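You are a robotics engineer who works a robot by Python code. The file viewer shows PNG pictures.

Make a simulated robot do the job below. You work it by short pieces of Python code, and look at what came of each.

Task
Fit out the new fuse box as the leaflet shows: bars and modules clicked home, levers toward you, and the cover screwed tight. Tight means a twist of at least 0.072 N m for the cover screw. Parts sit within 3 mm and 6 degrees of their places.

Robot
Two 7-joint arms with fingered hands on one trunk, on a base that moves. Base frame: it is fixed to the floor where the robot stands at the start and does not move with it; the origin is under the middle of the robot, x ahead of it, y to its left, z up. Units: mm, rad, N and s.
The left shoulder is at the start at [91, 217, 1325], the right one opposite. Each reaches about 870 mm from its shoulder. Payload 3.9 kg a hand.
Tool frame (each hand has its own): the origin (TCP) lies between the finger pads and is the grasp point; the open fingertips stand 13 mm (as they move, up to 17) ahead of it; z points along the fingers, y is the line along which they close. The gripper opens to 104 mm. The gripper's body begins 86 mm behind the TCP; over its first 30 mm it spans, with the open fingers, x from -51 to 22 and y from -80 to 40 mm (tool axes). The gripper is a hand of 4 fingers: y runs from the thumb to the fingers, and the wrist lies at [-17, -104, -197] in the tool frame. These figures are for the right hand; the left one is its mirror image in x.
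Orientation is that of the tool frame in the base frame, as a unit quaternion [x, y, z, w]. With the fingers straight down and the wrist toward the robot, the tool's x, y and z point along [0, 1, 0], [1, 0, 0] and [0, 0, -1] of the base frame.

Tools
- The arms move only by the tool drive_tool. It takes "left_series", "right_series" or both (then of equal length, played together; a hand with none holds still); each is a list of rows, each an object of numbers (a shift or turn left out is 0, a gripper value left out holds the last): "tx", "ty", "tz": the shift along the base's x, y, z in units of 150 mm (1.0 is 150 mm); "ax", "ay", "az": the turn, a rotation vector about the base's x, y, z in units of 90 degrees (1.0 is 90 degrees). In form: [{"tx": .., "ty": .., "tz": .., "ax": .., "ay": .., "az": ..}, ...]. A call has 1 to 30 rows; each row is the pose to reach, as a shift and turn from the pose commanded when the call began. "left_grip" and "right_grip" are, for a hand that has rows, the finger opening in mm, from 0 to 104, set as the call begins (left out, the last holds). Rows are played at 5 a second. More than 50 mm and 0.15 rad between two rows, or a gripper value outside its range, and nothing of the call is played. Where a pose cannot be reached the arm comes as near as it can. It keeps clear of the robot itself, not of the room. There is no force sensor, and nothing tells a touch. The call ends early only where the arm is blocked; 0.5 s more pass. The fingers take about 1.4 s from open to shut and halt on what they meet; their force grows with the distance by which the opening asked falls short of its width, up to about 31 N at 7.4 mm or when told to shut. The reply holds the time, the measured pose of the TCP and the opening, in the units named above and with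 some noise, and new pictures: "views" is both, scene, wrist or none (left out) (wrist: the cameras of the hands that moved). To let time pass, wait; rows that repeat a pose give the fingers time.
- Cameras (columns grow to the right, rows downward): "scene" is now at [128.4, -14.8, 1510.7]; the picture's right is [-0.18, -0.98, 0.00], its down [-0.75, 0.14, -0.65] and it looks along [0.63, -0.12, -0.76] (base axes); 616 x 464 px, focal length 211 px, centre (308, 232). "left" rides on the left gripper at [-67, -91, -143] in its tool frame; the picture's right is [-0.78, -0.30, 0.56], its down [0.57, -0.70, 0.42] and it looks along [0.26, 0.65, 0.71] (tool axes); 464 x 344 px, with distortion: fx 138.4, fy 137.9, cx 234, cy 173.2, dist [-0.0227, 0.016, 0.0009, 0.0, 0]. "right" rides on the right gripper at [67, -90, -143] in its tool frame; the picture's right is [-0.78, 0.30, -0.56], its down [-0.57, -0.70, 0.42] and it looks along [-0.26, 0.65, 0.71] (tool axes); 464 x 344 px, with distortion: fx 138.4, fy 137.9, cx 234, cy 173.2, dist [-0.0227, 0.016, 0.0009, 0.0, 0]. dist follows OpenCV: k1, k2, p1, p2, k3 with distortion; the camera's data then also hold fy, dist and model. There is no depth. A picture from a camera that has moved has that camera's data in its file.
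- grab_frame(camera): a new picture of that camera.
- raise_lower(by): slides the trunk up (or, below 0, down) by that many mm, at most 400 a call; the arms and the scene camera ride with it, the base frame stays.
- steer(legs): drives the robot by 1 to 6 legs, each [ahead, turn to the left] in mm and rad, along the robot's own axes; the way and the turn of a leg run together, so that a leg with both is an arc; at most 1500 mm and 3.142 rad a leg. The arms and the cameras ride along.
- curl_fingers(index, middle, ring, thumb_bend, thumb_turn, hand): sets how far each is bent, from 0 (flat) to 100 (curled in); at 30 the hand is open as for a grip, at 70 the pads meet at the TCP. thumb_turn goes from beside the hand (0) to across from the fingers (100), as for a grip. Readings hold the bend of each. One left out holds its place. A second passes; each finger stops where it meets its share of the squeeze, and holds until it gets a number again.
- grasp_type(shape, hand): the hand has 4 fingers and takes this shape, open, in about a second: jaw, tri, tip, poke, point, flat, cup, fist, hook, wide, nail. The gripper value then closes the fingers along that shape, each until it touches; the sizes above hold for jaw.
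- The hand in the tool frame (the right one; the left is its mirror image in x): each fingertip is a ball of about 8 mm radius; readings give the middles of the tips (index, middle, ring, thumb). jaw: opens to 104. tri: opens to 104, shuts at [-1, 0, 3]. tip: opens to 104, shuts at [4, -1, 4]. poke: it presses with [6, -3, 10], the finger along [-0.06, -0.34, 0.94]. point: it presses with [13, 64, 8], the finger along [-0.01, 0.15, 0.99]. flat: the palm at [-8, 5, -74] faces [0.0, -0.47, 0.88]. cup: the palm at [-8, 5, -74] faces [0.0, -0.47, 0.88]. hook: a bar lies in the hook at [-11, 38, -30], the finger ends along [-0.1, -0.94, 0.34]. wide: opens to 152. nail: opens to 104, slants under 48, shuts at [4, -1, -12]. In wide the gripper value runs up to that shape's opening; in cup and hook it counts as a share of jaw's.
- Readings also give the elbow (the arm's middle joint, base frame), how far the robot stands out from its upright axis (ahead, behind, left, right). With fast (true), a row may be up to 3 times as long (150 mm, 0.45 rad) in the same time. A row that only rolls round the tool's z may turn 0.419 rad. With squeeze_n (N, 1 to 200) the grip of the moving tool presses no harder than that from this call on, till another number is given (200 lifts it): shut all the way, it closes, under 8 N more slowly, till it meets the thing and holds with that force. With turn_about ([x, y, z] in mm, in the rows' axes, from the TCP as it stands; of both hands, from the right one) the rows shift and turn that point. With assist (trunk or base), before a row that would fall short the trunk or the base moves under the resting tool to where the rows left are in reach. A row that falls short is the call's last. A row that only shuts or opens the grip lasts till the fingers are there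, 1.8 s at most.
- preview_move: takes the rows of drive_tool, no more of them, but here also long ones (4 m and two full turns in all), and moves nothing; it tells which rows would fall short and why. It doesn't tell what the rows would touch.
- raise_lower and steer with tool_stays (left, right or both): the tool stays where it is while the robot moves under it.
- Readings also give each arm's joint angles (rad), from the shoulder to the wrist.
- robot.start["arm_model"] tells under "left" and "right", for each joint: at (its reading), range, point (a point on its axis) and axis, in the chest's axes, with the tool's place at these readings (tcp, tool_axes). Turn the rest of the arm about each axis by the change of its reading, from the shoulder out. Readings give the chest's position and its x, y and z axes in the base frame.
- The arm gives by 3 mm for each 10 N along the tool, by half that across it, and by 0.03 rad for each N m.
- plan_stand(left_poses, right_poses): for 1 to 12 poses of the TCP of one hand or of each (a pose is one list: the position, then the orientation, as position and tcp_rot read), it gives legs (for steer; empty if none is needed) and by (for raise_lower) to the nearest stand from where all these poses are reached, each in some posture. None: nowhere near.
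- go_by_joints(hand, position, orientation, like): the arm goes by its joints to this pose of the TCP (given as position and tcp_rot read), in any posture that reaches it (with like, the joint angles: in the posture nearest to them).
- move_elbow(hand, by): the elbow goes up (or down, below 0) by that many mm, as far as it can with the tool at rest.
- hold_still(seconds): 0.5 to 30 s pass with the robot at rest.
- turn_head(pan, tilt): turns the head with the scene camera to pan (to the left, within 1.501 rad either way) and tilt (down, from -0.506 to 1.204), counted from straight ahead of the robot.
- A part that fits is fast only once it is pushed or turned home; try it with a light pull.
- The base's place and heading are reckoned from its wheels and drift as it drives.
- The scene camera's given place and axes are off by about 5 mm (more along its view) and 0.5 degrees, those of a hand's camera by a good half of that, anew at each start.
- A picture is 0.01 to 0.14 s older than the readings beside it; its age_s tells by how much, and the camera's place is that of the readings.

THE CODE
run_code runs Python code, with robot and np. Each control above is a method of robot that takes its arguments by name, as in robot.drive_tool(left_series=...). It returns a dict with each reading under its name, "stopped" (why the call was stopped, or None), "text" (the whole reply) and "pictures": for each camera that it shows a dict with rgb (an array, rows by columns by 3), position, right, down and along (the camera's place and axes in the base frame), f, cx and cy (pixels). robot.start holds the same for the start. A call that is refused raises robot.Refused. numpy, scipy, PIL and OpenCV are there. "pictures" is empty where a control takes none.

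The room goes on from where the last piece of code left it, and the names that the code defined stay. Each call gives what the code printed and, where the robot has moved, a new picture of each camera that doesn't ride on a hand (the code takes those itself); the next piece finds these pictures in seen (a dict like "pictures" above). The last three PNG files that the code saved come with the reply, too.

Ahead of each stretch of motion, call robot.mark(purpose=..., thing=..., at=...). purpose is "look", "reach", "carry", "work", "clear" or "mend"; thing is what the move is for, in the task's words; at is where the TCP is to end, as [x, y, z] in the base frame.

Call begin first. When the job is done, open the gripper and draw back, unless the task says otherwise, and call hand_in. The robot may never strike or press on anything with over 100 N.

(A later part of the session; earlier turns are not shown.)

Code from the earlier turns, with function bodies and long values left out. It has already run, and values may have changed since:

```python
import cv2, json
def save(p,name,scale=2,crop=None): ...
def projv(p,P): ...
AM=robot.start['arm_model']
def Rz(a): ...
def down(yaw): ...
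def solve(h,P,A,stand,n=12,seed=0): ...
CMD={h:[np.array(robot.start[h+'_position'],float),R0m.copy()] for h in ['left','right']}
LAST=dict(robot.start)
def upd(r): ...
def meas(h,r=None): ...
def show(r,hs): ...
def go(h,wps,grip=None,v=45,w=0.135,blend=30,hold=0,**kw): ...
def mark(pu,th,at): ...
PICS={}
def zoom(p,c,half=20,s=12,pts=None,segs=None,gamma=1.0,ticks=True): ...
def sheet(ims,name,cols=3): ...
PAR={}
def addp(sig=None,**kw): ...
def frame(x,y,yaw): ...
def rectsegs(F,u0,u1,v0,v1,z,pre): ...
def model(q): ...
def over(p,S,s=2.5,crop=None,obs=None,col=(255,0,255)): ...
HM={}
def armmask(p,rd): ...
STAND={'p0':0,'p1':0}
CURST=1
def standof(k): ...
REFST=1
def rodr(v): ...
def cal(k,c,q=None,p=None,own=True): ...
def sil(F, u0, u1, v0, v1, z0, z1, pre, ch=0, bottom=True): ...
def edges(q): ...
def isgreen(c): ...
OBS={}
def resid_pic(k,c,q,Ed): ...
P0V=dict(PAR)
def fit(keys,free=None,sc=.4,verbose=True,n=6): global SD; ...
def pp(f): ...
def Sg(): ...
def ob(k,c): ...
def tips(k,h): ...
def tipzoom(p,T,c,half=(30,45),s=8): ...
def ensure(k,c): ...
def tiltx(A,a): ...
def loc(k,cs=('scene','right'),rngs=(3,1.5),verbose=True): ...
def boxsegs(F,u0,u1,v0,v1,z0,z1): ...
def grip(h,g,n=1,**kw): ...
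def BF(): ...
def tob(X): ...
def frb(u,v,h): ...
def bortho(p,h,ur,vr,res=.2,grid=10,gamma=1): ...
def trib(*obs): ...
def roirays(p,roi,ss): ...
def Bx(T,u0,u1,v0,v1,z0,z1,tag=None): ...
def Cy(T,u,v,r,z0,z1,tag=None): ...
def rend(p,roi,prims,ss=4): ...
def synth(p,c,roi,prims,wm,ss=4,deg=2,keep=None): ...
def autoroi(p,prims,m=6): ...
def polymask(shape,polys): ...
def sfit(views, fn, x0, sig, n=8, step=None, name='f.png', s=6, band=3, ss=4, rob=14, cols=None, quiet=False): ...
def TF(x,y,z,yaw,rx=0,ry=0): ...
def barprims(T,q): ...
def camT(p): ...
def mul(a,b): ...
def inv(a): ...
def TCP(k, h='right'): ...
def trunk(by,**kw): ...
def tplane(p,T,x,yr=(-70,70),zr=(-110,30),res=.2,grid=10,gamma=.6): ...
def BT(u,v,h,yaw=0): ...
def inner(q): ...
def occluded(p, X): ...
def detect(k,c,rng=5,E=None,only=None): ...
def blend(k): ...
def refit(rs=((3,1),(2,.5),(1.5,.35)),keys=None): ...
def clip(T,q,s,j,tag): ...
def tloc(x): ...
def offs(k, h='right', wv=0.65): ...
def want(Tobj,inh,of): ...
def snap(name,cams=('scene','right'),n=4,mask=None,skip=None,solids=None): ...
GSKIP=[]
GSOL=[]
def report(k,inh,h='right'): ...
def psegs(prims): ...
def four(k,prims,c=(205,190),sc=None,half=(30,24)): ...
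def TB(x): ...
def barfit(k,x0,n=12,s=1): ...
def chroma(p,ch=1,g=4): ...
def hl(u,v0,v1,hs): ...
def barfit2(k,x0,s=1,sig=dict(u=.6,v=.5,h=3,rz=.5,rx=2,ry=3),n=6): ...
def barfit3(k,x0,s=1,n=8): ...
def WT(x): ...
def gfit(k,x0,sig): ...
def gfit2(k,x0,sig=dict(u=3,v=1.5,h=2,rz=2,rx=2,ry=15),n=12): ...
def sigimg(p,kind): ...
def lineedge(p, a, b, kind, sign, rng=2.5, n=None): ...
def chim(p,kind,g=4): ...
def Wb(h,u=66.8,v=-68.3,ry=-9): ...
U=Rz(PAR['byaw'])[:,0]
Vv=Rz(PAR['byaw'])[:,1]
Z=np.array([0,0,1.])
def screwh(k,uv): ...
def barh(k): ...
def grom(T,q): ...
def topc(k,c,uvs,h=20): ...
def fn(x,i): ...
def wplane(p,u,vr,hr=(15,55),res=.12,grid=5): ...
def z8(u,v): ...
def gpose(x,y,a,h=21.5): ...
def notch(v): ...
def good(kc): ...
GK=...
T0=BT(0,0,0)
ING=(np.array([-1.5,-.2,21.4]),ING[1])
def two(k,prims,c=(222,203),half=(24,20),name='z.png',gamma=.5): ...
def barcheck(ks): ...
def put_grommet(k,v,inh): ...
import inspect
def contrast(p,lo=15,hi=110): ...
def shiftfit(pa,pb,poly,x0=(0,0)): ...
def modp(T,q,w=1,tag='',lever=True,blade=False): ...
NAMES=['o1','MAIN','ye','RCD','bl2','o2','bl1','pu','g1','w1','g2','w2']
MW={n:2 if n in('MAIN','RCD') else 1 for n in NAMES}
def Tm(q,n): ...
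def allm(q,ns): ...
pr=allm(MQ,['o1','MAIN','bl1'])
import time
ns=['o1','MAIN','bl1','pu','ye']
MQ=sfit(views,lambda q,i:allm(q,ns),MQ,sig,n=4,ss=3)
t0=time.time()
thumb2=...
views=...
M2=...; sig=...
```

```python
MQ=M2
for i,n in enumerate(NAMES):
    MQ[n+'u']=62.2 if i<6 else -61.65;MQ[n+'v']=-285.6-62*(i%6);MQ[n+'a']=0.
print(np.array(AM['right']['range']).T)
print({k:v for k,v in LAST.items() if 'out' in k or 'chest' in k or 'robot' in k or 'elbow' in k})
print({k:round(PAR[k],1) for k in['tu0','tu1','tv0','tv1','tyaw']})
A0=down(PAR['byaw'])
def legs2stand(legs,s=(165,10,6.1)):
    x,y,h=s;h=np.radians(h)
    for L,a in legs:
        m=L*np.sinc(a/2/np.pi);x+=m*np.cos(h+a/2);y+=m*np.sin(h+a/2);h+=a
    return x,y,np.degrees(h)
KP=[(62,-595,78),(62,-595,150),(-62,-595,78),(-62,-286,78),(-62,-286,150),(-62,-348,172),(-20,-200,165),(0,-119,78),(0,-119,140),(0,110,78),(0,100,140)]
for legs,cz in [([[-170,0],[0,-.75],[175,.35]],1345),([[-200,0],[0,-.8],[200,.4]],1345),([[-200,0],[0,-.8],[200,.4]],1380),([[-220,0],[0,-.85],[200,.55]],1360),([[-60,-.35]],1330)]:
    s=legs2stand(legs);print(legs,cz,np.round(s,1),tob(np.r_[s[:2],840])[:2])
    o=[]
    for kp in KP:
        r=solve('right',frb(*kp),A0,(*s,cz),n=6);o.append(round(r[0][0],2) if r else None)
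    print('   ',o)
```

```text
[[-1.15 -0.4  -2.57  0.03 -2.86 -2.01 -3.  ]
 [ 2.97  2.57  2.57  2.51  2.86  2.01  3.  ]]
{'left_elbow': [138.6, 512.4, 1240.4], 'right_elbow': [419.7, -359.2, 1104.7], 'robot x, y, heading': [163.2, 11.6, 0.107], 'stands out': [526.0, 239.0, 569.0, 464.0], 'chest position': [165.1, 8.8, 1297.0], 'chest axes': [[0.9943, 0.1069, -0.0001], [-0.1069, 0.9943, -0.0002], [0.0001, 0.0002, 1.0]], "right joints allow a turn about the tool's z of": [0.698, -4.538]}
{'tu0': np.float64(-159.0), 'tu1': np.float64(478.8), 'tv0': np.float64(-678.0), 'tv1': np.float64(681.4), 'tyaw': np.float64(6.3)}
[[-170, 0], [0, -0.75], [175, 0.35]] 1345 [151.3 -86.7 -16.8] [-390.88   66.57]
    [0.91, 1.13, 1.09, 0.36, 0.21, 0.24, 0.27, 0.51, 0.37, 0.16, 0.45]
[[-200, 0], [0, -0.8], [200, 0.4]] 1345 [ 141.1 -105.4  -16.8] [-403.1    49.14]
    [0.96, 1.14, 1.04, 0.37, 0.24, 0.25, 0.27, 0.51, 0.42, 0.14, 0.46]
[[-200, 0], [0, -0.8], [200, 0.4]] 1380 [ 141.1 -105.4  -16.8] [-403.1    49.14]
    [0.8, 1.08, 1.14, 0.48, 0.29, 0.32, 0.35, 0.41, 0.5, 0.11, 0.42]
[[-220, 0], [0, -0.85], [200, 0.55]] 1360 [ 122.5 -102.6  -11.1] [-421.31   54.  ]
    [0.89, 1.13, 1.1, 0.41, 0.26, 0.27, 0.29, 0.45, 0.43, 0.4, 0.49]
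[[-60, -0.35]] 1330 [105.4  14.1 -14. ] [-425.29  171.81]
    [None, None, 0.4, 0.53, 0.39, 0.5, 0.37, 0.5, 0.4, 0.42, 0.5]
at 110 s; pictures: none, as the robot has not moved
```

```python
for legs,cz in [([[-200,0],[0,-.75],[175,.55]],1375),([[-190,0],[0,-.7],[160,.5]],1375),([[-210,0],[0,-.75],[170,.6]],1370)]:
    s=legs2stand(legs);print(legs,cz,np.round(s,1),tob(np.r_[s[:2],840])[:2])
    o=[];q4=[]
    for kp in KP:
        r=solve('right',frb(*kp),A0,(*s,cz),n=8);o.append(round(r[0][0],2) if r else None);q4.append(round(r[0][1][3],2) if r else None)
    print('   ',o,q4)
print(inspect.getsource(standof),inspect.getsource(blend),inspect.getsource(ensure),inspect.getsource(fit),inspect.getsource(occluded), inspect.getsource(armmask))
print([k for k in PAR if k.startswith('st')],CURST,GSKIP,GSOL,GK)
```

```text
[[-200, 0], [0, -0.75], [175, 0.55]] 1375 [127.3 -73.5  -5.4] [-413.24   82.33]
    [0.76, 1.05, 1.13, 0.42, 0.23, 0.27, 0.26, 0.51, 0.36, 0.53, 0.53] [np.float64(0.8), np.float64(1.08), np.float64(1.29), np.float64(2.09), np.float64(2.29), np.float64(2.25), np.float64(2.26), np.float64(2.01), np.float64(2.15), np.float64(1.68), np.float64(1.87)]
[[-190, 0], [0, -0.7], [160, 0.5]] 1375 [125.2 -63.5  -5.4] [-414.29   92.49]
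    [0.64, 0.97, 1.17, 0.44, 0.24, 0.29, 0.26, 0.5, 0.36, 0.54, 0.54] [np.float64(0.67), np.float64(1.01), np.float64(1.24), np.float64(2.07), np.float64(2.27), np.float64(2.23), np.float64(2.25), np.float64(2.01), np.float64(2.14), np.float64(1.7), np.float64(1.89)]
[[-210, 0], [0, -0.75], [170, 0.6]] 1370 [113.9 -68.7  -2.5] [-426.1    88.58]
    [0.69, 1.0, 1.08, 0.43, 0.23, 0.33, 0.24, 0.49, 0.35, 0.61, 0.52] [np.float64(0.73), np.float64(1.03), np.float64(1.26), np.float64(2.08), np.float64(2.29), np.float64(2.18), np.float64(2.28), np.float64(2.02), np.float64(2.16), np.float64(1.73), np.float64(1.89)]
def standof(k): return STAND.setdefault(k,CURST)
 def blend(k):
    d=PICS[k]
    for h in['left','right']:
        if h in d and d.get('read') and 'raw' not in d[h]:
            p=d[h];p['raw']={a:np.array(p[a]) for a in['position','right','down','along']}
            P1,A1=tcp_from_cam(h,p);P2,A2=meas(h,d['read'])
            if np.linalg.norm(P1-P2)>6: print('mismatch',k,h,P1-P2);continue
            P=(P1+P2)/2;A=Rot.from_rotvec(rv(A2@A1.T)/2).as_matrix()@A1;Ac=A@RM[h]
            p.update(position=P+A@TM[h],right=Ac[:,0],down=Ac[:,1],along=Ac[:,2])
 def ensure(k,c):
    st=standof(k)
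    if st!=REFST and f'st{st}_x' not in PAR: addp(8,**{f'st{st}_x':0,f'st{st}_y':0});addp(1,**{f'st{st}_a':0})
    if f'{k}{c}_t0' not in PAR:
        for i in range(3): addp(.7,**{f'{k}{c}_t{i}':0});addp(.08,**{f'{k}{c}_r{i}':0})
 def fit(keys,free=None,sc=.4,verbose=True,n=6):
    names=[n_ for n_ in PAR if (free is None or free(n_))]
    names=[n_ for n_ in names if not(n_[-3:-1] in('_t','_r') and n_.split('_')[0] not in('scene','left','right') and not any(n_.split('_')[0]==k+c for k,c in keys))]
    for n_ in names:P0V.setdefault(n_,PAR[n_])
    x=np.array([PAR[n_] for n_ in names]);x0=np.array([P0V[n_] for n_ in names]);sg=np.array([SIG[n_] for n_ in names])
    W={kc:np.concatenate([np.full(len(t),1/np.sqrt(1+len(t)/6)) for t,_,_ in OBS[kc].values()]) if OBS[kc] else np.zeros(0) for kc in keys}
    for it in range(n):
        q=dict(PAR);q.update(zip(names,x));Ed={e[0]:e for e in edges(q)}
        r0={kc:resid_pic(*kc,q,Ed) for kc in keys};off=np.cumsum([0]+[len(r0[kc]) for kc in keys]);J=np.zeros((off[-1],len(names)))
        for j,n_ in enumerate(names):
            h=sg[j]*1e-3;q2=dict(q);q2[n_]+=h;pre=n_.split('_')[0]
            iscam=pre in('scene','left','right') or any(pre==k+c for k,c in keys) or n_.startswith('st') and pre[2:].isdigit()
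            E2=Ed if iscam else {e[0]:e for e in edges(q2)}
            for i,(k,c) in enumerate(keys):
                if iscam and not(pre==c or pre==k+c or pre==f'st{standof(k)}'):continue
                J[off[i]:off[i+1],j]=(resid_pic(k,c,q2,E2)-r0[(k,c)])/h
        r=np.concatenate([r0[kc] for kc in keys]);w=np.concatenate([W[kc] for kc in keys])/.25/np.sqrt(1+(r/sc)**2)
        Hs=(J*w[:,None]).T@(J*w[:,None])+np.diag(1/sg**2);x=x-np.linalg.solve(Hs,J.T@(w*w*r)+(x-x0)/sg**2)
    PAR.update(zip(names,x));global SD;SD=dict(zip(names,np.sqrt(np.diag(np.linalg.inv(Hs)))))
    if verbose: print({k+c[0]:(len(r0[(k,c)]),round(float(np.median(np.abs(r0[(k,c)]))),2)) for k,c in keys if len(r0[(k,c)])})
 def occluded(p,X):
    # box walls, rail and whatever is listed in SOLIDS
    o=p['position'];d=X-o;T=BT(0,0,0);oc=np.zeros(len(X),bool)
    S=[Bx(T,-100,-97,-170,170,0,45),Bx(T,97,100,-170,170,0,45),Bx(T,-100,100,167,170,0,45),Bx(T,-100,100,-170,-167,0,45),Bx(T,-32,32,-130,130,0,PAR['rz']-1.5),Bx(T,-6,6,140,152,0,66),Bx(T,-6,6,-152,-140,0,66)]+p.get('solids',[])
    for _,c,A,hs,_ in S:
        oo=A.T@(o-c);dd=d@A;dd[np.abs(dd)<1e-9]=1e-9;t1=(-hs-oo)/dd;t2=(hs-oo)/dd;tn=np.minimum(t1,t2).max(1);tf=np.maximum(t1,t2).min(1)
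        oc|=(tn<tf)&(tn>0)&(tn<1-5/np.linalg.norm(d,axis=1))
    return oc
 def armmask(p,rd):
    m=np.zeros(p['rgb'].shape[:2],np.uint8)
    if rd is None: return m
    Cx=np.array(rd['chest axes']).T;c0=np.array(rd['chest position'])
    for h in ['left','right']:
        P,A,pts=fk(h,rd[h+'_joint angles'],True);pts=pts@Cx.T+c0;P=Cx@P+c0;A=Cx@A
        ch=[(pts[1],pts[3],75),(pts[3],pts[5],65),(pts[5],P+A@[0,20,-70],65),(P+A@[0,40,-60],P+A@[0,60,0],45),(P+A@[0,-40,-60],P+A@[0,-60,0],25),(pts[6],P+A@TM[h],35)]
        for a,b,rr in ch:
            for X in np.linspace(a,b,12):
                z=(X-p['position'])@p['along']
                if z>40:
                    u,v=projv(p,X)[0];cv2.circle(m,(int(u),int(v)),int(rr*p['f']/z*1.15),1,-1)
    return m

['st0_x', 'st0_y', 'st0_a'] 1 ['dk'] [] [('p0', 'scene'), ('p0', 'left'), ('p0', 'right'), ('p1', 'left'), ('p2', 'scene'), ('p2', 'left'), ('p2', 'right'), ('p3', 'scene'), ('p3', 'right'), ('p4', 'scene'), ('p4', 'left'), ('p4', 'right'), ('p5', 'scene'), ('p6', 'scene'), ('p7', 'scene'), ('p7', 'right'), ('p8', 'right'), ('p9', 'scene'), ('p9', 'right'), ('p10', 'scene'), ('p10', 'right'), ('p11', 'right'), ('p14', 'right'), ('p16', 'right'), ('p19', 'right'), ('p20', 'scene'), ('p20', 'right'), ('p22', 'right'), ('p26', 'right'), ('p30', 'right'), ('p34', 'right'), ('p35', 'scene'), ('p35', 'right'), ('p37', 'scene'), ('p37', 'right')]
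at 110 s; pictures: none, as the robot has not moved
```

```python
mark('reach','MAIN module',frb(62,-347.6,140))
trunk(78)
def drive(legs,**kw):
    r0=dict(LAST);r=upd(robot.steer(legs=legs,**kw))
    c0=np.array(r0['chest position']);c1=np.array(r['chest position']);h0=np.arctan2(r0['chest axes'][0][1],r0['chest axes'][0][0]);h1=np.arctan2(r['chest axes'][0][1],r['chest axes'][0][0])
    Rb=Rz(np.degrees(h1-h0))
    for h in CMD:
        if kw.get('tool_stays') not in(h,'both'):CMD[h]=[Rb@(CMD[h][0]-c0)+c1,Rb@CMD[h][1]]
    show(r,['left','right']);print(r['chest position'],np.degrees(h1),r['robot x, y, heading']);return r
r=drive([[-200,0],[0,-.78],[185,.55]])
CURST=2
snap('p50')
save(PICS['p50']['right'],'a.png',3)
```

```text
left t 111.2 pos [ 543.1  519.1 1297.3] err [-0.6  0.7 -1.5] roterr [ 0.07 -0.09 -0.02] grip 103.9 q [-0.374, 1.281, 0.853, 2.131, 1.583, -1.468, 0.03] elb [139.7, 514.6, 1317.1]
right t 111.2 pos [ 636.    -3.5 1021.6] err [-0.35  1.11 -1.59] roterr [0.09 0.29 0.  ] grip 27.4 q [0.466, 0.768, -1.093, 2.201, 0.127, -1.473, 1.34] elb [416.6, -361.9, 1182.7]
[165.8, 10.6, 1374.1]
left t 116.8 pos [ 617.8  332.  1297. ] err [-0.27  0.4  -1.7 ] roterr [0.03 0.16 0.01] grip 103.9 q [-0.372, 1.281, 0.855, 2.129, 1.583, -1.47, 0.03] elb [225.5, 416.6, 1315.8]
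right t 116.8 pos [ 593.5 -198.1 1021.6] err [ 0.13  0.88 -1.49] roterr [-0.05  0.15  0.07] grip 27.4 q [0.464, 0.771, -1.093, 2.204, 0.124, -1.471, 1.337] elb [303.1, -501.2, 1181.1]
[137.7, -80.6, 1374.0] -6.574939183908131 [134.5, -82.4, -0.113]
at 117 s; pictures: scene, a.png
```

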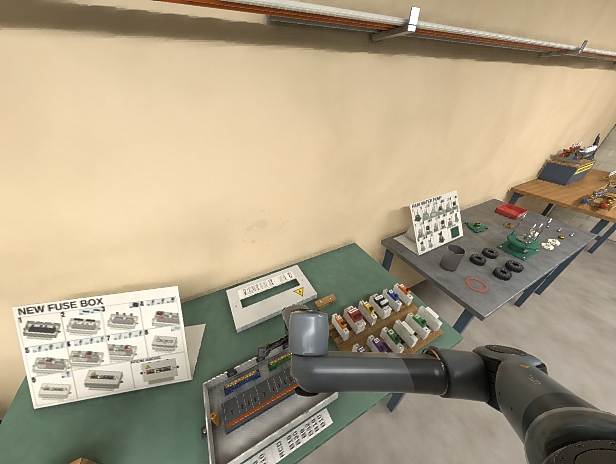

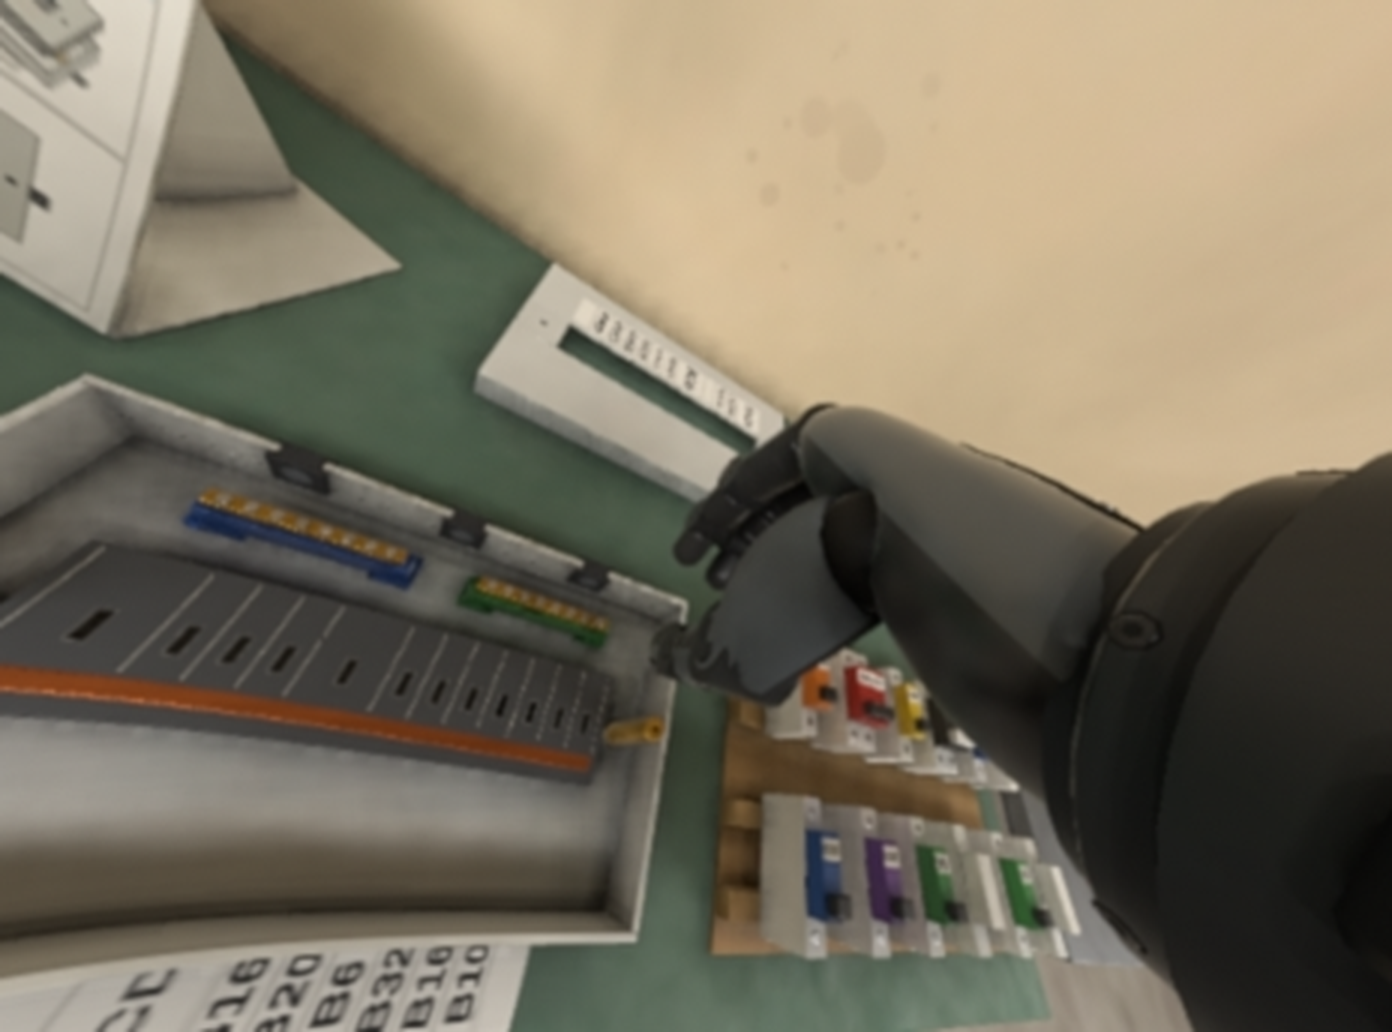

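```python
def locstand(k,cs=('scene','right')):
    st=standof(k);ks=[(k,c) for c in cs]
    for rng,sc in((7,3),(5,1.5),(3,.8),(1.5,.4)):
        for kc in ks: OBS[kc]=detect(*kc,rng)
        fit(ks,free=lambda n:n.startswith(f'st{st}_') or (rng<4 and any(n.startswith(k+c+'_') for c in cs)),n=4,sc=sc)
        print([round(PAR[f'st{st}_{a}'],2) for a in'xya'])
    print({n:round(PAR[n],2) for n in PAR if n.startswith(k)})
locstand('p50')
E={e[0]:(e[1],e[2]) for e in edges(PAR)}
sheet([over(cal('p50','scene'),E,2.2,(0,230,470,464)),over(cal('p50','right'),E,2.2)],'z.png',1)
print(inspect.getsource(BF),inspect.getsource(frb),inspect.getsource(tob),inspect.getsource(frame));print(T0,TB,TF,U,Vv)
```

```text
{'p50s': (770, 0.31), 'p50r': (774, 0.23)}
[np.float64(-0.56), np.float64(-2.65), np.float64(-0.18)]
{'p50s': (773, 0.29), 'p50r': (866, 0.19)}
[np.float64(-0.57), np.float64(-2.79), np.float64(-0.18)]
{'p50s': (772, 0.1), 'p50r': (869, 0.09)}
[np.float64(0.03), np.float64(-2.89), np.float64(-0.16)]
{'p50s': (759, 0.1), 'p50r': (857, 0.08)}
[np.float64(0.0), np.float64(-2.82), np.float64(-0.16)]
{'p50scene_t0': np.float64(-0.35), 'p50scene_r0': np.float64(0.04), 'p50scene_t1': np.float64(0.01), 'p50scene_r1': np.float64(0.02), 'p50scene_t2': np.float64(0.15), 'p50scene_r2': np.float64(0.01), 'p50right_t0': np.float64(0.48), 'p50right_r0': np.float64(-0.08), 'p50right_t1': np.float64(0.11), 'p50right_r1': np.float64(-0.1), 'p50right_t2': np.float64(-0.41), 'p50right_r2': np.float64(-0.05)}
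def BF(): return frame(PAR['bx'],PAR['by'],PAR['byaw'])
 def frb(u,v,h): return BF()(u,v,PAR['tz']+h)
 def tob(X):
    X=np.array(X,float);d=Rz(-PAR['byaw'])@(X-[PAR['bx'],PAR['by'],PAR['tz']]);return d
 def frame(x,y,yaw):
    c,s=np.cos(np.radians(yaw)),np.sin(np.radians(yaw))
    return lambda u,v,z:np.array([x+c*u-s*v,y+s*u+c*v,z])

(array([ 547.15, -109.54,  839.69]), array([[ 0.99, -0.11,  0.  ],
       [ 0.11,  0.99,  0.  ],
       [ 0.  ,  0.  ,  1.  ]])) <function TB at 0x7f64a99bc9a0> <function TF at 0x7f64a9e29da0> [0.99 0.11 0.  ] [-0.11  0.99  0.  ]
at 117 s; pictures: z.png
```

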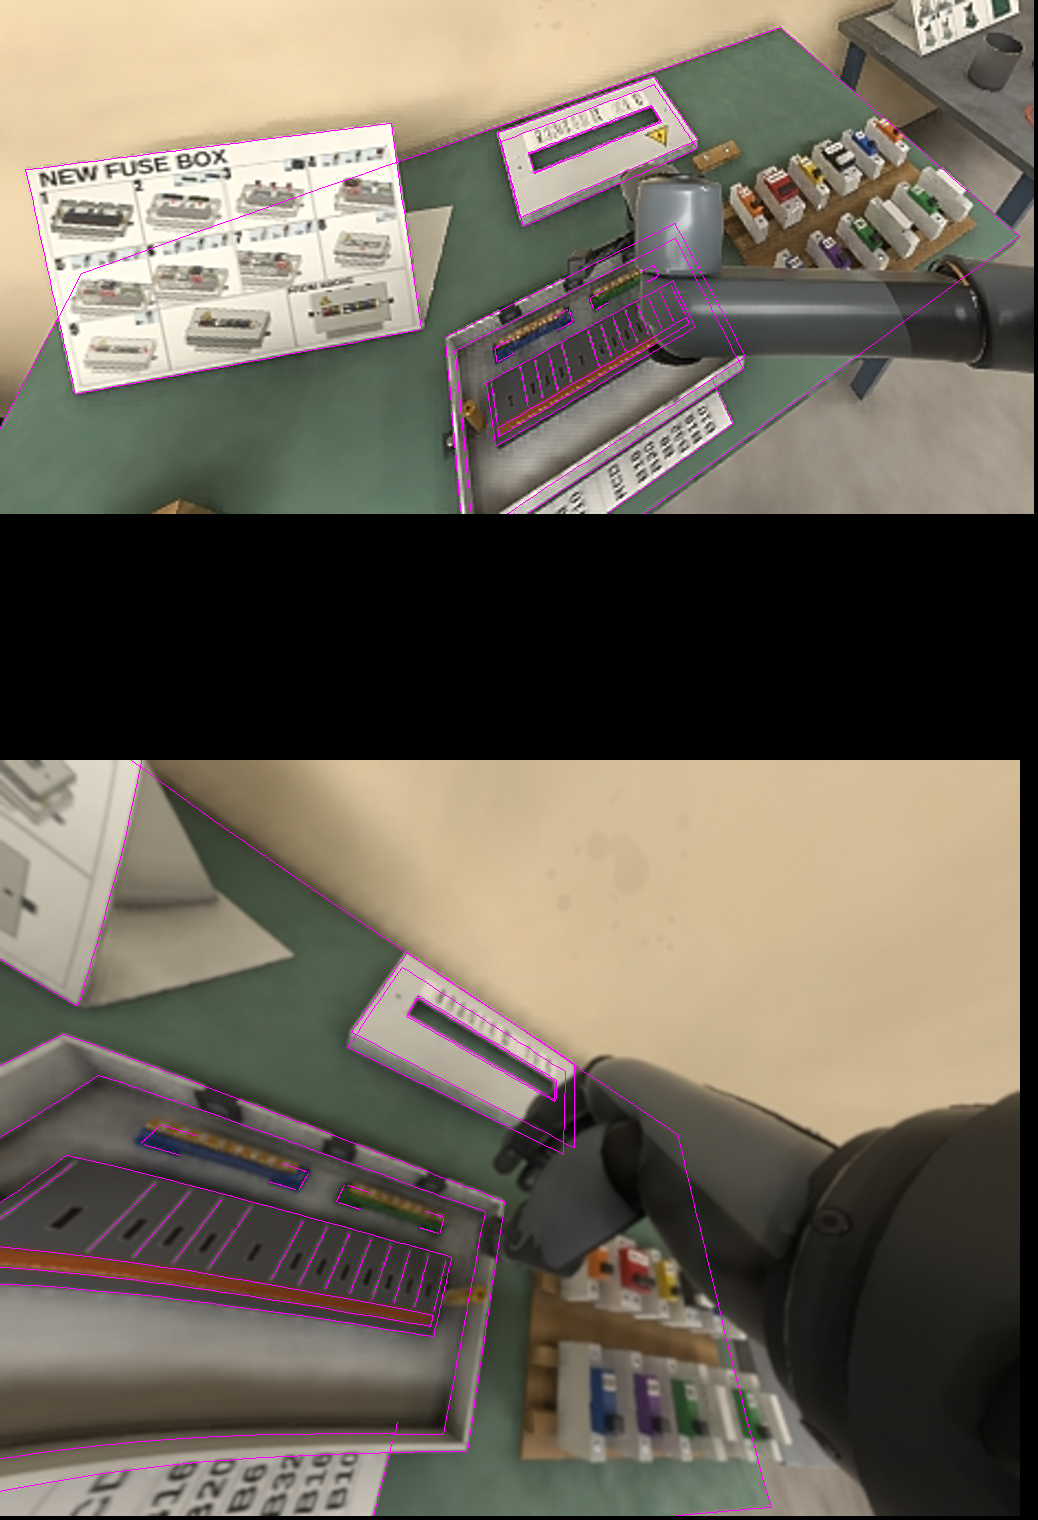

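```python
def rebase(s):
    global REFST,T0,U,Vv
    o=np.array([540,-110,0.]);a=PAR[f'st{s}_a'];t=np.array([PAR[f'st{s}_x'],PAR[f'st{s}_y'],0]);Rs=Rz(a)
    for D in (PAR,P0V):
        for x,y,w in(('bx','by','byaw'),('cx','cy','cyaw'),('lx','ly','lyaw')):
            p=Rs.T@(np.array([D[x],D[y],0])-o-t)+o;D[x],D[y]=p[:2];D[w]-=a
        D['tyaw']-=a
    if f'st{REFST}_x' not in PAR: addp(8,**{f'st{REFST}_x':0,f'st{REFST}_y':0});addp(1,**{f'st{REFST}_a':0})
    for k in set(STAND.values()):
        tk=Rs.T@(np.array([PAR[f'st{k}_x'],PAR[f'st{k}_y'],0])-t)
        PAR[f'st{k}_x'],PAR[f'st{k}_y']=tk[:2];PAR[f'st{k}_a']-=a
        for c_ in'xya':P0V[f'st{k}_{c_}']=PAR[f'st{k}_{c_}']
    REFST=s;T0=BT(0,0,0);U=T0[1][:,0].copy();Vv=T0[1][:,1].copy()
print(rodr([0,0,10.])[0,:2])
b4=[tob(cal(k,'right')['position']) for k in('p45','p50')]
rebase(2)
print(b4,[tob(cal(k,'right')['position']) for k in('p45','p50')],PAR['bx'],PAR['by'],PAR['byaw'])
sheet([bortho(cal(k,'right'),21.7,(-25,25),(-140,140),.15,0,gamma=.6) for k in('p45','p49','p50')],'z.png',1)
print({k:round(PAR[k],2) for k in PAR if '_' not in k})
```

```text
[ 0.98 -0.17]
[array([  9.74, -27.3 , 221.4 ]), array([-37.56, -17.44, 321.81])] [array([  9.74, -27.3 , 221.4 ]), array([-37.56, -17.44, 321.81])] 547.1397042989169 -106.6963968586901 6.518043985382948
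{'tz': np.float64(839.69), 'bx': np.float64(547.14), 'by': np.float64(-106.7), 'bD': np.float64(200.01), 'bW': np.float64(340.93), 'bH': np.float64(45.22), 'cx': np.float64(896.97), 'cy': np.float64(-188.13), 'cD': np.float64(199.49), 'cW': np.float64(339.84), 'cH': np.float64(26.28), 'wu': np.float64(0.32), 'wD': np.float64(47.32), 'wW': np.float64(256.36), 'su0': np.float64(-140.3), 'su1': np.float64(-93.31), 'sW': np.float64(255.7), 'sv': np.float64(-0.11), 'tu0': np.float64(-159.0), 'tu1': np.float64(478.76), 'tv0': np.float64(-678.0), 'tv1': np.float64(681.36), 'lx': np.float64(708.74), 'ly': np.float64(324.17), 'lW': np.float64(421.32), 'lH': np.float64(301.09), 'ou': np.float64(-22.36), 'oD': np.float64(8.66), 'oz': np.float64(22.5), 'oW': np.float64(256.71), 'ru': np.float64(0.07), 'rD': np.float64(67.7), 'rW': np.float64(266.68), 'rz': np.float64(21.67), 'byaw': np.float64(6.52), 'cyaw': np.float64(6.9), 'lyaw': np.float64(-10.9), 'ltilt': np.float64(30.22), 'tyaw': np.float64(6.47), 'lz': np.float64(4.81), 'ct': np.float64(4.06), 'rv': np.float64(0.14), 'ku': np.float64(66.43), 'kw': np.float64(18.5), 'kv0': np.float64(15.89), 'kv1': np.float64(120.19), 'kz': np.float64(5.82), 'kv': np.float64(0.03), 'pv': np.float64(146.0), 'pu': np.float64(0.0), 'pr': np.float64(6.0), 'pz': np.float64(66.0), 'pitch': np.float64(18.3)}
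at 117 s; pictures: z.png
```

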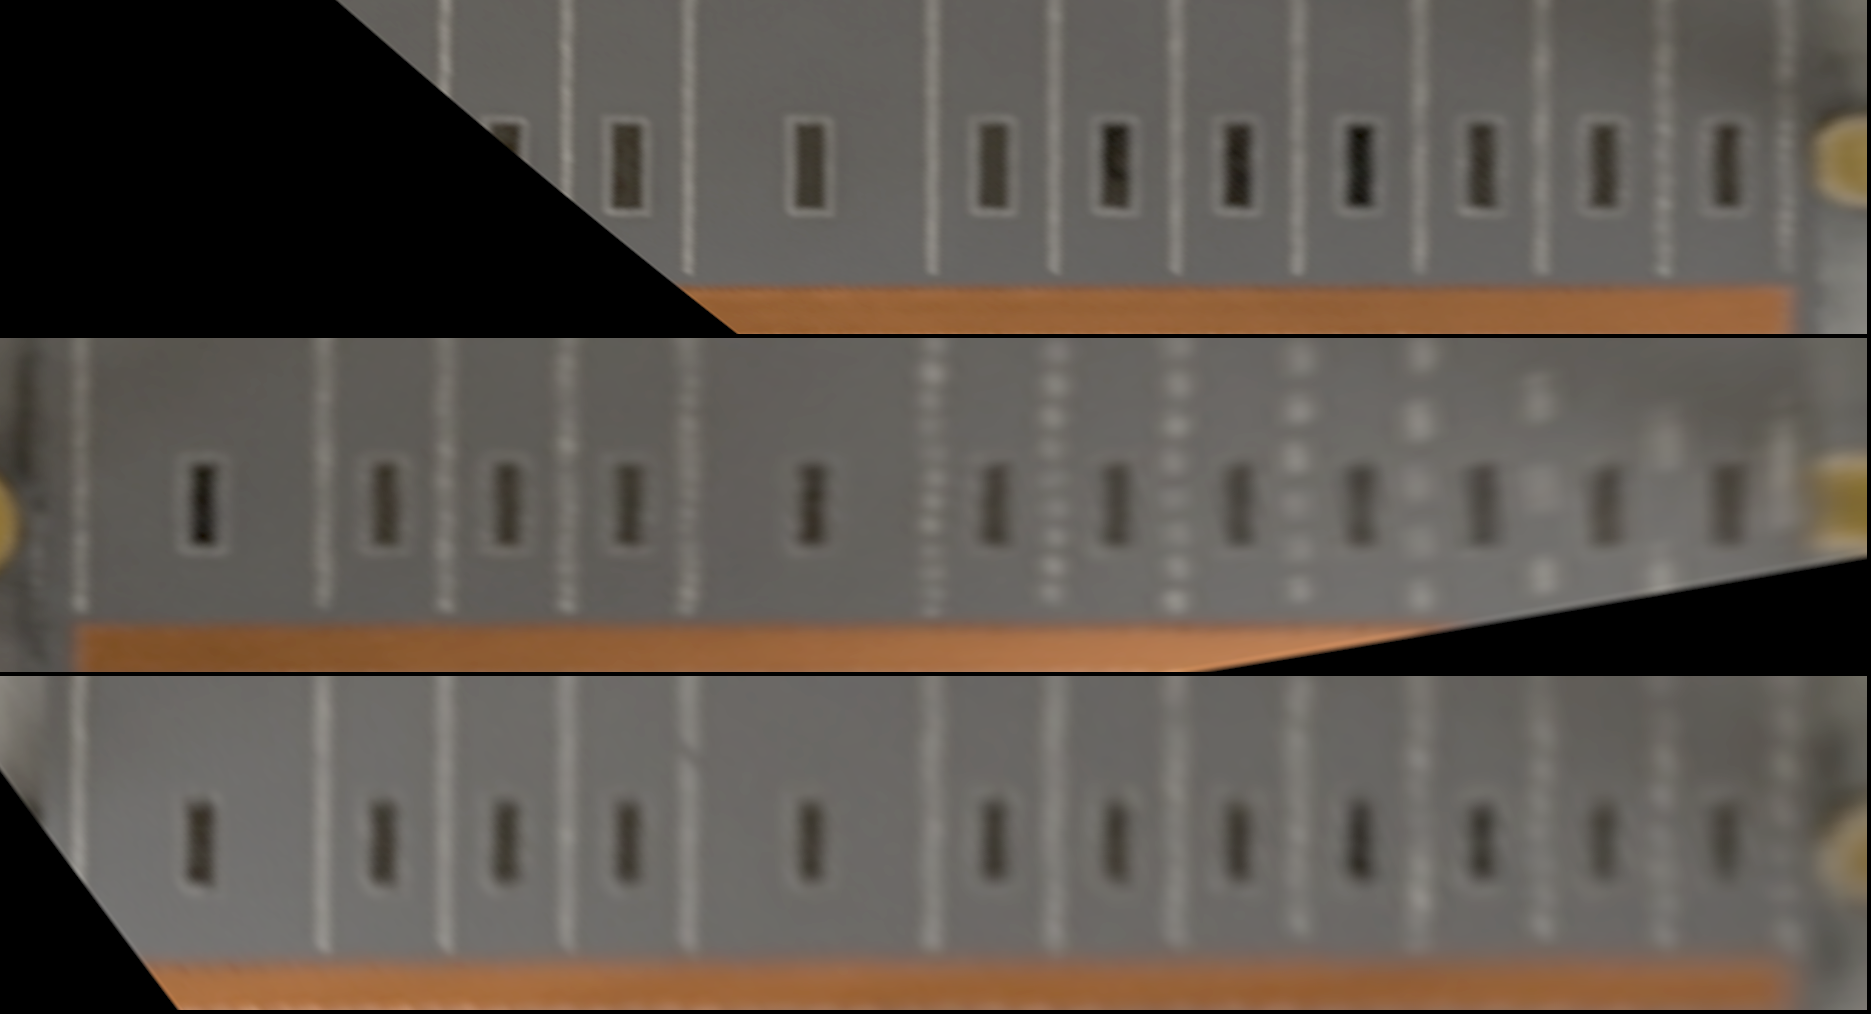

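```python
seen_=set()
for k in PICS:
    rd=PICS[k].get('read')
    if rd and 'right_fingertips' in rd:
        g=rd['right_grip_width']
        if round(g/3) not in seen_: seen_.add(round(g/3));print(k,g,rd['right_fingertips'])
print([k for k in LAST])
def postp(q): return [Cy(T0,q['u1'],q['v1'],q['r'],4.3,q['z'],'p1'),Cy(T0,q['u1'],q['v1'],q['rh'],q['z']-1,q['z']+.05,'h1')],[Cy(T0,q['u2'],q['v2'],q['r'],4.3,q['z'],'p2'),Cy(T0,q['u2'],q['v2'],q['rh'],q['z']-1,q['z']+.05,'h2')]
PQ=dict(u1=0,v1=146,u2=0,v2=-146,r=6.5,z=66,rh=2)
ims=[]
for k,c,i in[('p49','right',0),('p48','right',0),('p46','right',0),('p49','scene',0),('p45','right',1),('p44','right',1),('p20','right',1),('p2','right',1),('p50','right',1)]:
    p=cal(k,c);X=frb(0,146*(1-2*i),66);ims.append(zoom(p,X,16,14,pts=[X]+[X+6.5*(np.cos(a)*U+np.sin(a)*Vv) for a in np.arange(8)*np.pi/4],gamma=.7))
sheet(ims,'z.png',4)
```

```text
p0 103.5 [[11.9, 59.9, 3.3], [-10.8, 59.8, 4.3], [-35.7, 58.5, -0.1], [0.6, -60.6, 1.3]]
p2 103.8 [[11.9, 59.9, 3.3], [-10.8, 59.8, 4.3], [-35.1, 59.9, -0.1], [0.6, -60.6, 1.3]]
p3 49.8 [[9.9, 33.8, 4.2], [-10.9, 32.2, 2.3], [-31.7, 33.7, 0.4], [0.3, -34.1, 2.6]]
p7 40.4 [[8.1, 28.0, 4.2], [-10.7, 27.7, 3.5], [-30.2, -6.8, -54.2], [0.0, -27.7, 2.0]]
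p8 8.7 [[7.0, 10.9, 4.6], [-11.3, 11.0, 2.8], [-30.2, -7.0, -60.1], [-0.1, -12.9, 2.4]]
p12 7.5 [[7.0, 10.9, 4.6], [-11.1, 9.7, 3.8], [-31.0, -2.9, -64.3], [0.2, -13.4, 1.9]]
p13 20.5 [[7.8, 17.0, 4.0], [-11.7, 16.1, 2.7], [-28.8, -6.3, -61.1], [-0.1, -12.4, 0.9]]
p14 15.7 [[7.7, 15.7, 3.6], [-11.0, 15.8, 3.9], [-29.8, -7.7, -57.9], [-0.5, -12.8, 2.4]]
p15 12.7 [[7.9, 14.1, 3.6], [-10.7, 14.2, 4.4], [-30.3, -6.0, -62.2], [0.0, -12.5, 1.9]]
p19 4.1 [[7.0, 9.0, 4.1], [-10.4, 8.3, 4.4], [-30.6, -6.9, -56.8], [0.6, -11.1, 1.9]]
p20 25.3 [[8.8, 20.8, 3.9], [-11.2, 19.6, 3.9], [-29.8, -6.7, -54.9], [-0.1, -21.2, 3.4]]
p29 1.4 [[7.9, 8.9, 3.3], [-10.6, 8.7, 4.1], [-29.9, -5.9, -60.1], [0.3, -9.2, 2.8]]
p35 29.2 [[9.0, 22.6, 4.5], [-10.9, 22.6, 4.3], [-29.6, -7.1, -54.1], [0.2, -23.9, 2.7]]
p40 26.8 [[8.9, 20.9, 3.5], [-11.1, 20.6, 4.6], [-29.3, -7.0, -54.1], [-0.1, -22.7, 2.8]]
['stopped', 'text', 'time_s', 'left_position', 'left_tcp_rot', 'left_grip_width', 'left_shape', 'left_bend', 'left_fingertips', 'left_joint angles', 'left_elbow', 'right_position', 'right_tcp_rot', 'right_grip_width', 'right_shape', 'right_bend', 'right_fingertips', 'right_joint angles', 'right_elbow', 'trunk travel left (down, up)', 'robot x, y, heading', 'stands out', 'chest position', 'chest axes', 'head pan, tilt', 'pictures', 'arm_model', "right joints allow a turn about the tool's z of"]
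at 117 s; pictures: z.png
```

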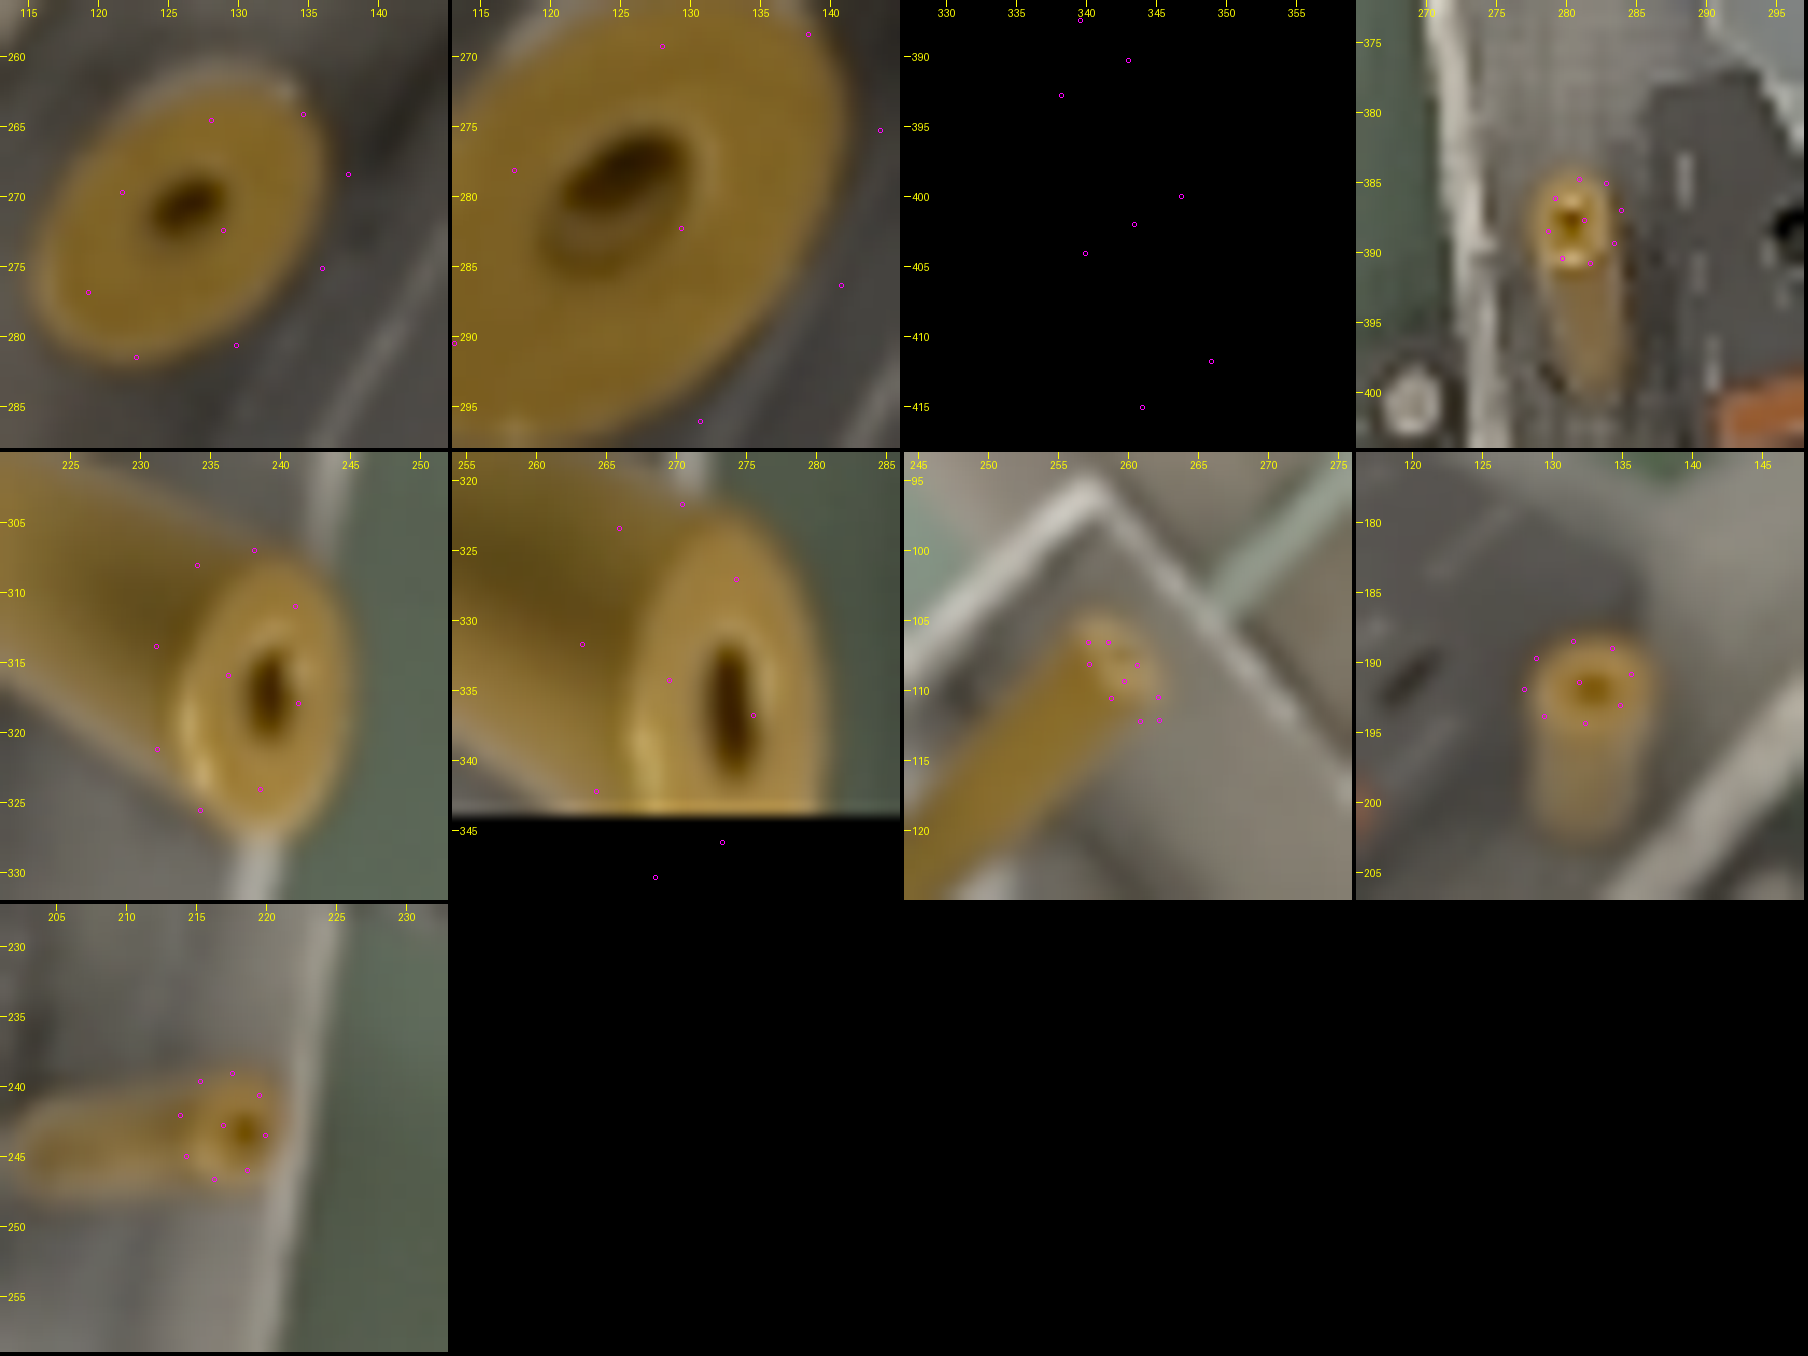

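```python
PQ=dict(u1=0,v1=148,u2=0,v2=-148,r=7,z=66.5,rh=2.2)
vs=[('p49','right',0),('p48','right',0),('p49','scene',0),('p45','right',1),('p44','right',1),('p20','right',1),('p2','right',1),('p50','right',1)]
views=[]
for k,c,i in vs:
    p=cal(k,c);views.append((p,c,None,autoroi(p,[Cy(T0,0,148*(1-2*i),7,58,67)],4)))
PQ=sfit(views,lambda q,i:postp(q)[vs[i][2]],PQ,dict(u1=2,v1=2,u2=2,v2=2,r=1,z=2,rh=1),n=5,cols=3)
```

```text
u1=0.16(0.06), v1=148.67(0.06), u2=-0.28(0.07), v2=-148.61(0.19), r=6.99(0.06), z=67.75(0.21), rh=2.15(0.08) rms [4.4, 4.8, 6.3, 8.7, 9.4, 4.1, 4.3, 7.3]
at 117 s; pictures: none, as the robot has not moved
```

```python
INM=(np.array([-1.,-.3,54.8]),ING[1])
OF0=(np.array([-.4,.3,-.5]),np.eye(3))
G=want(Tm(MQ,'MAIN'),INM,OF0)
mark('reach','MAIN module',G[0])
go('right',[(G[0]+62*Z+25*Vv,G[1]),(G[0]+28*Z,G[1],30),(G[0],G[1],14)],grip=62,blend=20,squeeze_n=20)
print(LAST['right_fingertips'])
snap('p51');loc('p51');report('p51',INM)
p=cal('p51','right')
sheet([zoom(p,(215,200),(70,60),6,gamma=.8),zoom(p,(215,200),(70,60),6,segs=psegs(allm(MQ,['MAIN','o1'])),gamma=.8)],'z.png',2)
```

```text
right t 119.1 pos [ 648.3 -445.5  917.5] err [-0.67 -1.32 -0.34] roterr [-0.16  0.08  0.13] grip 59.7 q [0.332, 1.164, -0.944, 1.768, 0.529, -0.567, 0.796] elb [242.8, -569.8, 1253.9]
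[[10.4, 38.8, 4.0], [-11.0, 38.2, 3.7], [-30.3, -7.4, -53.6], [-0.1, -39.9, 3.0]]
('p51', 'scene') 889 med 0.09 [-0.34 -0.1   0.19] [0.03 0.01 0.  ]
('p51', 'right') 368 med 0.08 [-0.2  -1.07  1.13] [-0.03 -0.01 -0.02]
cam obj in box [  61.69 -348.83   22.69] [-0.18  0.16  0.05]
read obj in box [  61.66 -349.33   23.02] [-0.15  0.09  0.13]
at 119 s; pictures: scene, z.png
```

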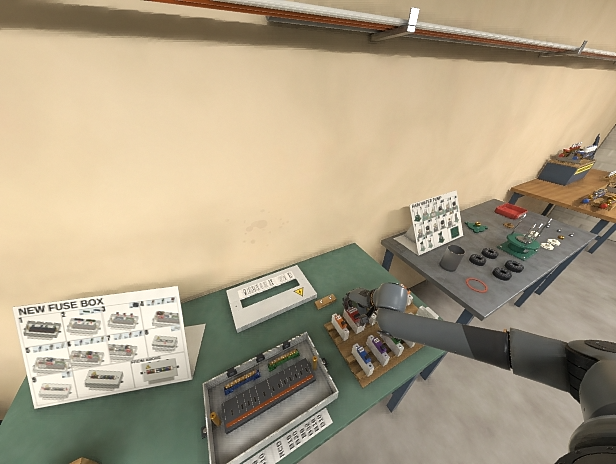

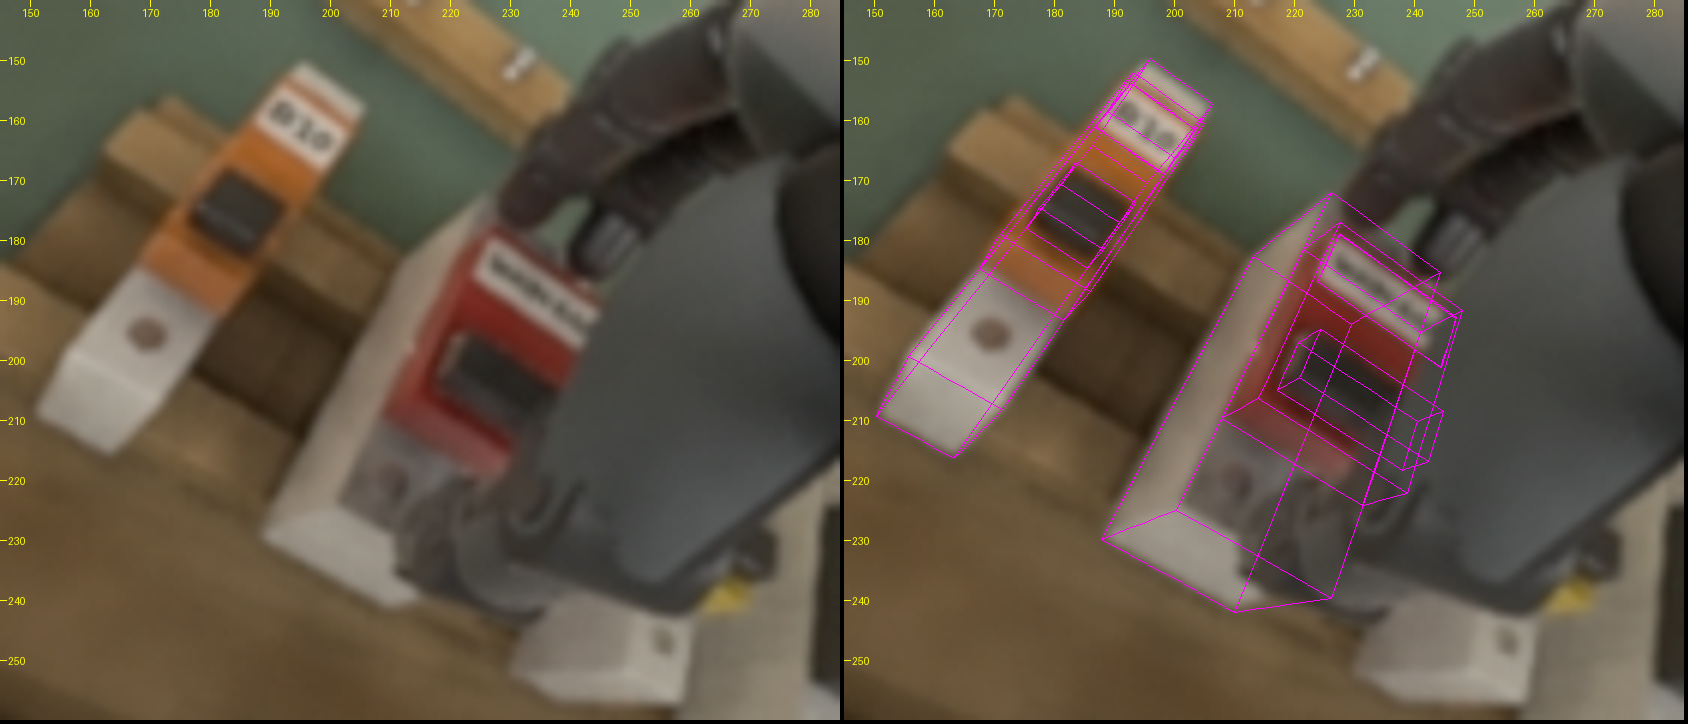

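```python
SLOT={'MAIN':1,'g1':2.5,'o1':3.5,'w1':4.5,'RCD':6,'bl1':7.5,'ye':8.5,'g2':9.5,'pu':10.5,'bl2':11.5,'o2':12.5,'w2':13.5}
SV={n:.14+(7-k)*18.3 for n,k in SLOT.items()}
PLACED=[];HSEAT=22.
def hullmask(p,prims,d=2):
    m=np.zeros(p['rgb'].shape[:2],np.uint8);cs=np.array([[a,b,c] for a in(-1,1) for b in(-1,1) for c in(-1,1)])
    for _,c,A,hs,_t in prims:
        X=c+(cs*hs)@A.T
        if ((X-p['position'])@p['along']).min()<10: continue
        X=np.concatenate([X]+[(X[i]+X[j])[None]/2 for i in range(8) for j in range(i)])
        cv2.fillConvexPoly(m,cv2.convexHull(np.round(projv(p,X)).astype(np.int32)),1)
    return cv2.dilate(m,np.ones((2*d+1,2*d+1),np.uint8))
def placedp(ns=None): 
    o=[]
    for n in (PLACED if ns is None else ns): o+=modp(BT(0,SV[n],HSEAT),MQ,MW[n],n,n[0]!='w')
    return o
def snapm(k,held=None,inh=None):
    d=snap(k);pr=placedp()
    if held: pr=pr+modp(mul(meas('right'),inh),MQ,MW[held],held,blade=True)
    for c in('scene','right'):
        d[('mask',c)]=np.maximum(HM[c] if c!='scene' else armmask(d[c],d['read']),hullmask(cal(k,c),pr,3 if c=='right' else 1))
    loc(k);return d
r=grip('right',0,squeeze_n=20);print(r['right_fingertips'])
H=want(BT(0,SV['MAIN'],46),INM,OF0)
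mark('carry','MAIN module',H[0])
c=CMD['right'][0].copy()
go('right',[(c+20*Z,None,20),(c+96*Z,None),(frb(25,-140,162),None),(H[0]+22*Z-12*Vv,H[1]),(H[0],H[1],18)],blend=20)
snapm('p52','MAIN',INM);report('p52',INM);k='p52'
p=cal(k,'right');pr=modp(mul(TCP(k),INM),MQ,2,'m',blade=True)
sheet([zoom(p,(210,205),(60,55),7.5,gamma=.7),zoom(p,(210,205),(60,55),7.5,segs=psegs(pr),gamma=.7),zoom(cal(k,'scene'),pr[0][1],(30,27),15,gamma=.7),zoom(cal(k,'scene'),pr[0][1],(30,27),15,gamma=.7,segs=psegs(pr))],'z.png',2)
```

```text
right t 120.8 pos [ 647.9 -445.2  917.2] err [-1.07 -1.02 -0.64] roterr [-0.16  0.08  0.13] grip 38.4 q [0.332, 1.164, -0.946, 1.768, 0.529, -0.569, 0.796] elb [242.8, -569.8, 1253.9]
[[8.5, 27.3, 4.3], [-11.0, 27.1, 4.4], [-29.8, -7.8, -59.0], [0.1, -29.4, 2.6]]
right t 124.5 pos [534.1   3.7 940. ] err [-1.14  0.36 -0.98] roterr [-0.25  0.15  0.13] grip 37.6 q [0.51, 0.239, -1.421, 1.775, -0.11, -1.44, 1.381] elb [329.3, -355.1, 1124.4]
('p52', 'scene') 571 med 0.09 [0.05 0.09 0.11] [0.04 0.   0.01]
('p52', 'right') 459 med 0.15 [-0.06 -1.06 -0.34] [-0.1  -0.06  0.  ]
cam obj in box [ -1.91 110.17  45.39] [-0.13  0.32  0.03]
read obj in box [ -0.89 109.86  45.52] [-0.23  0.18  0.13]
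at 125 s; pictures: scene, z.png
```

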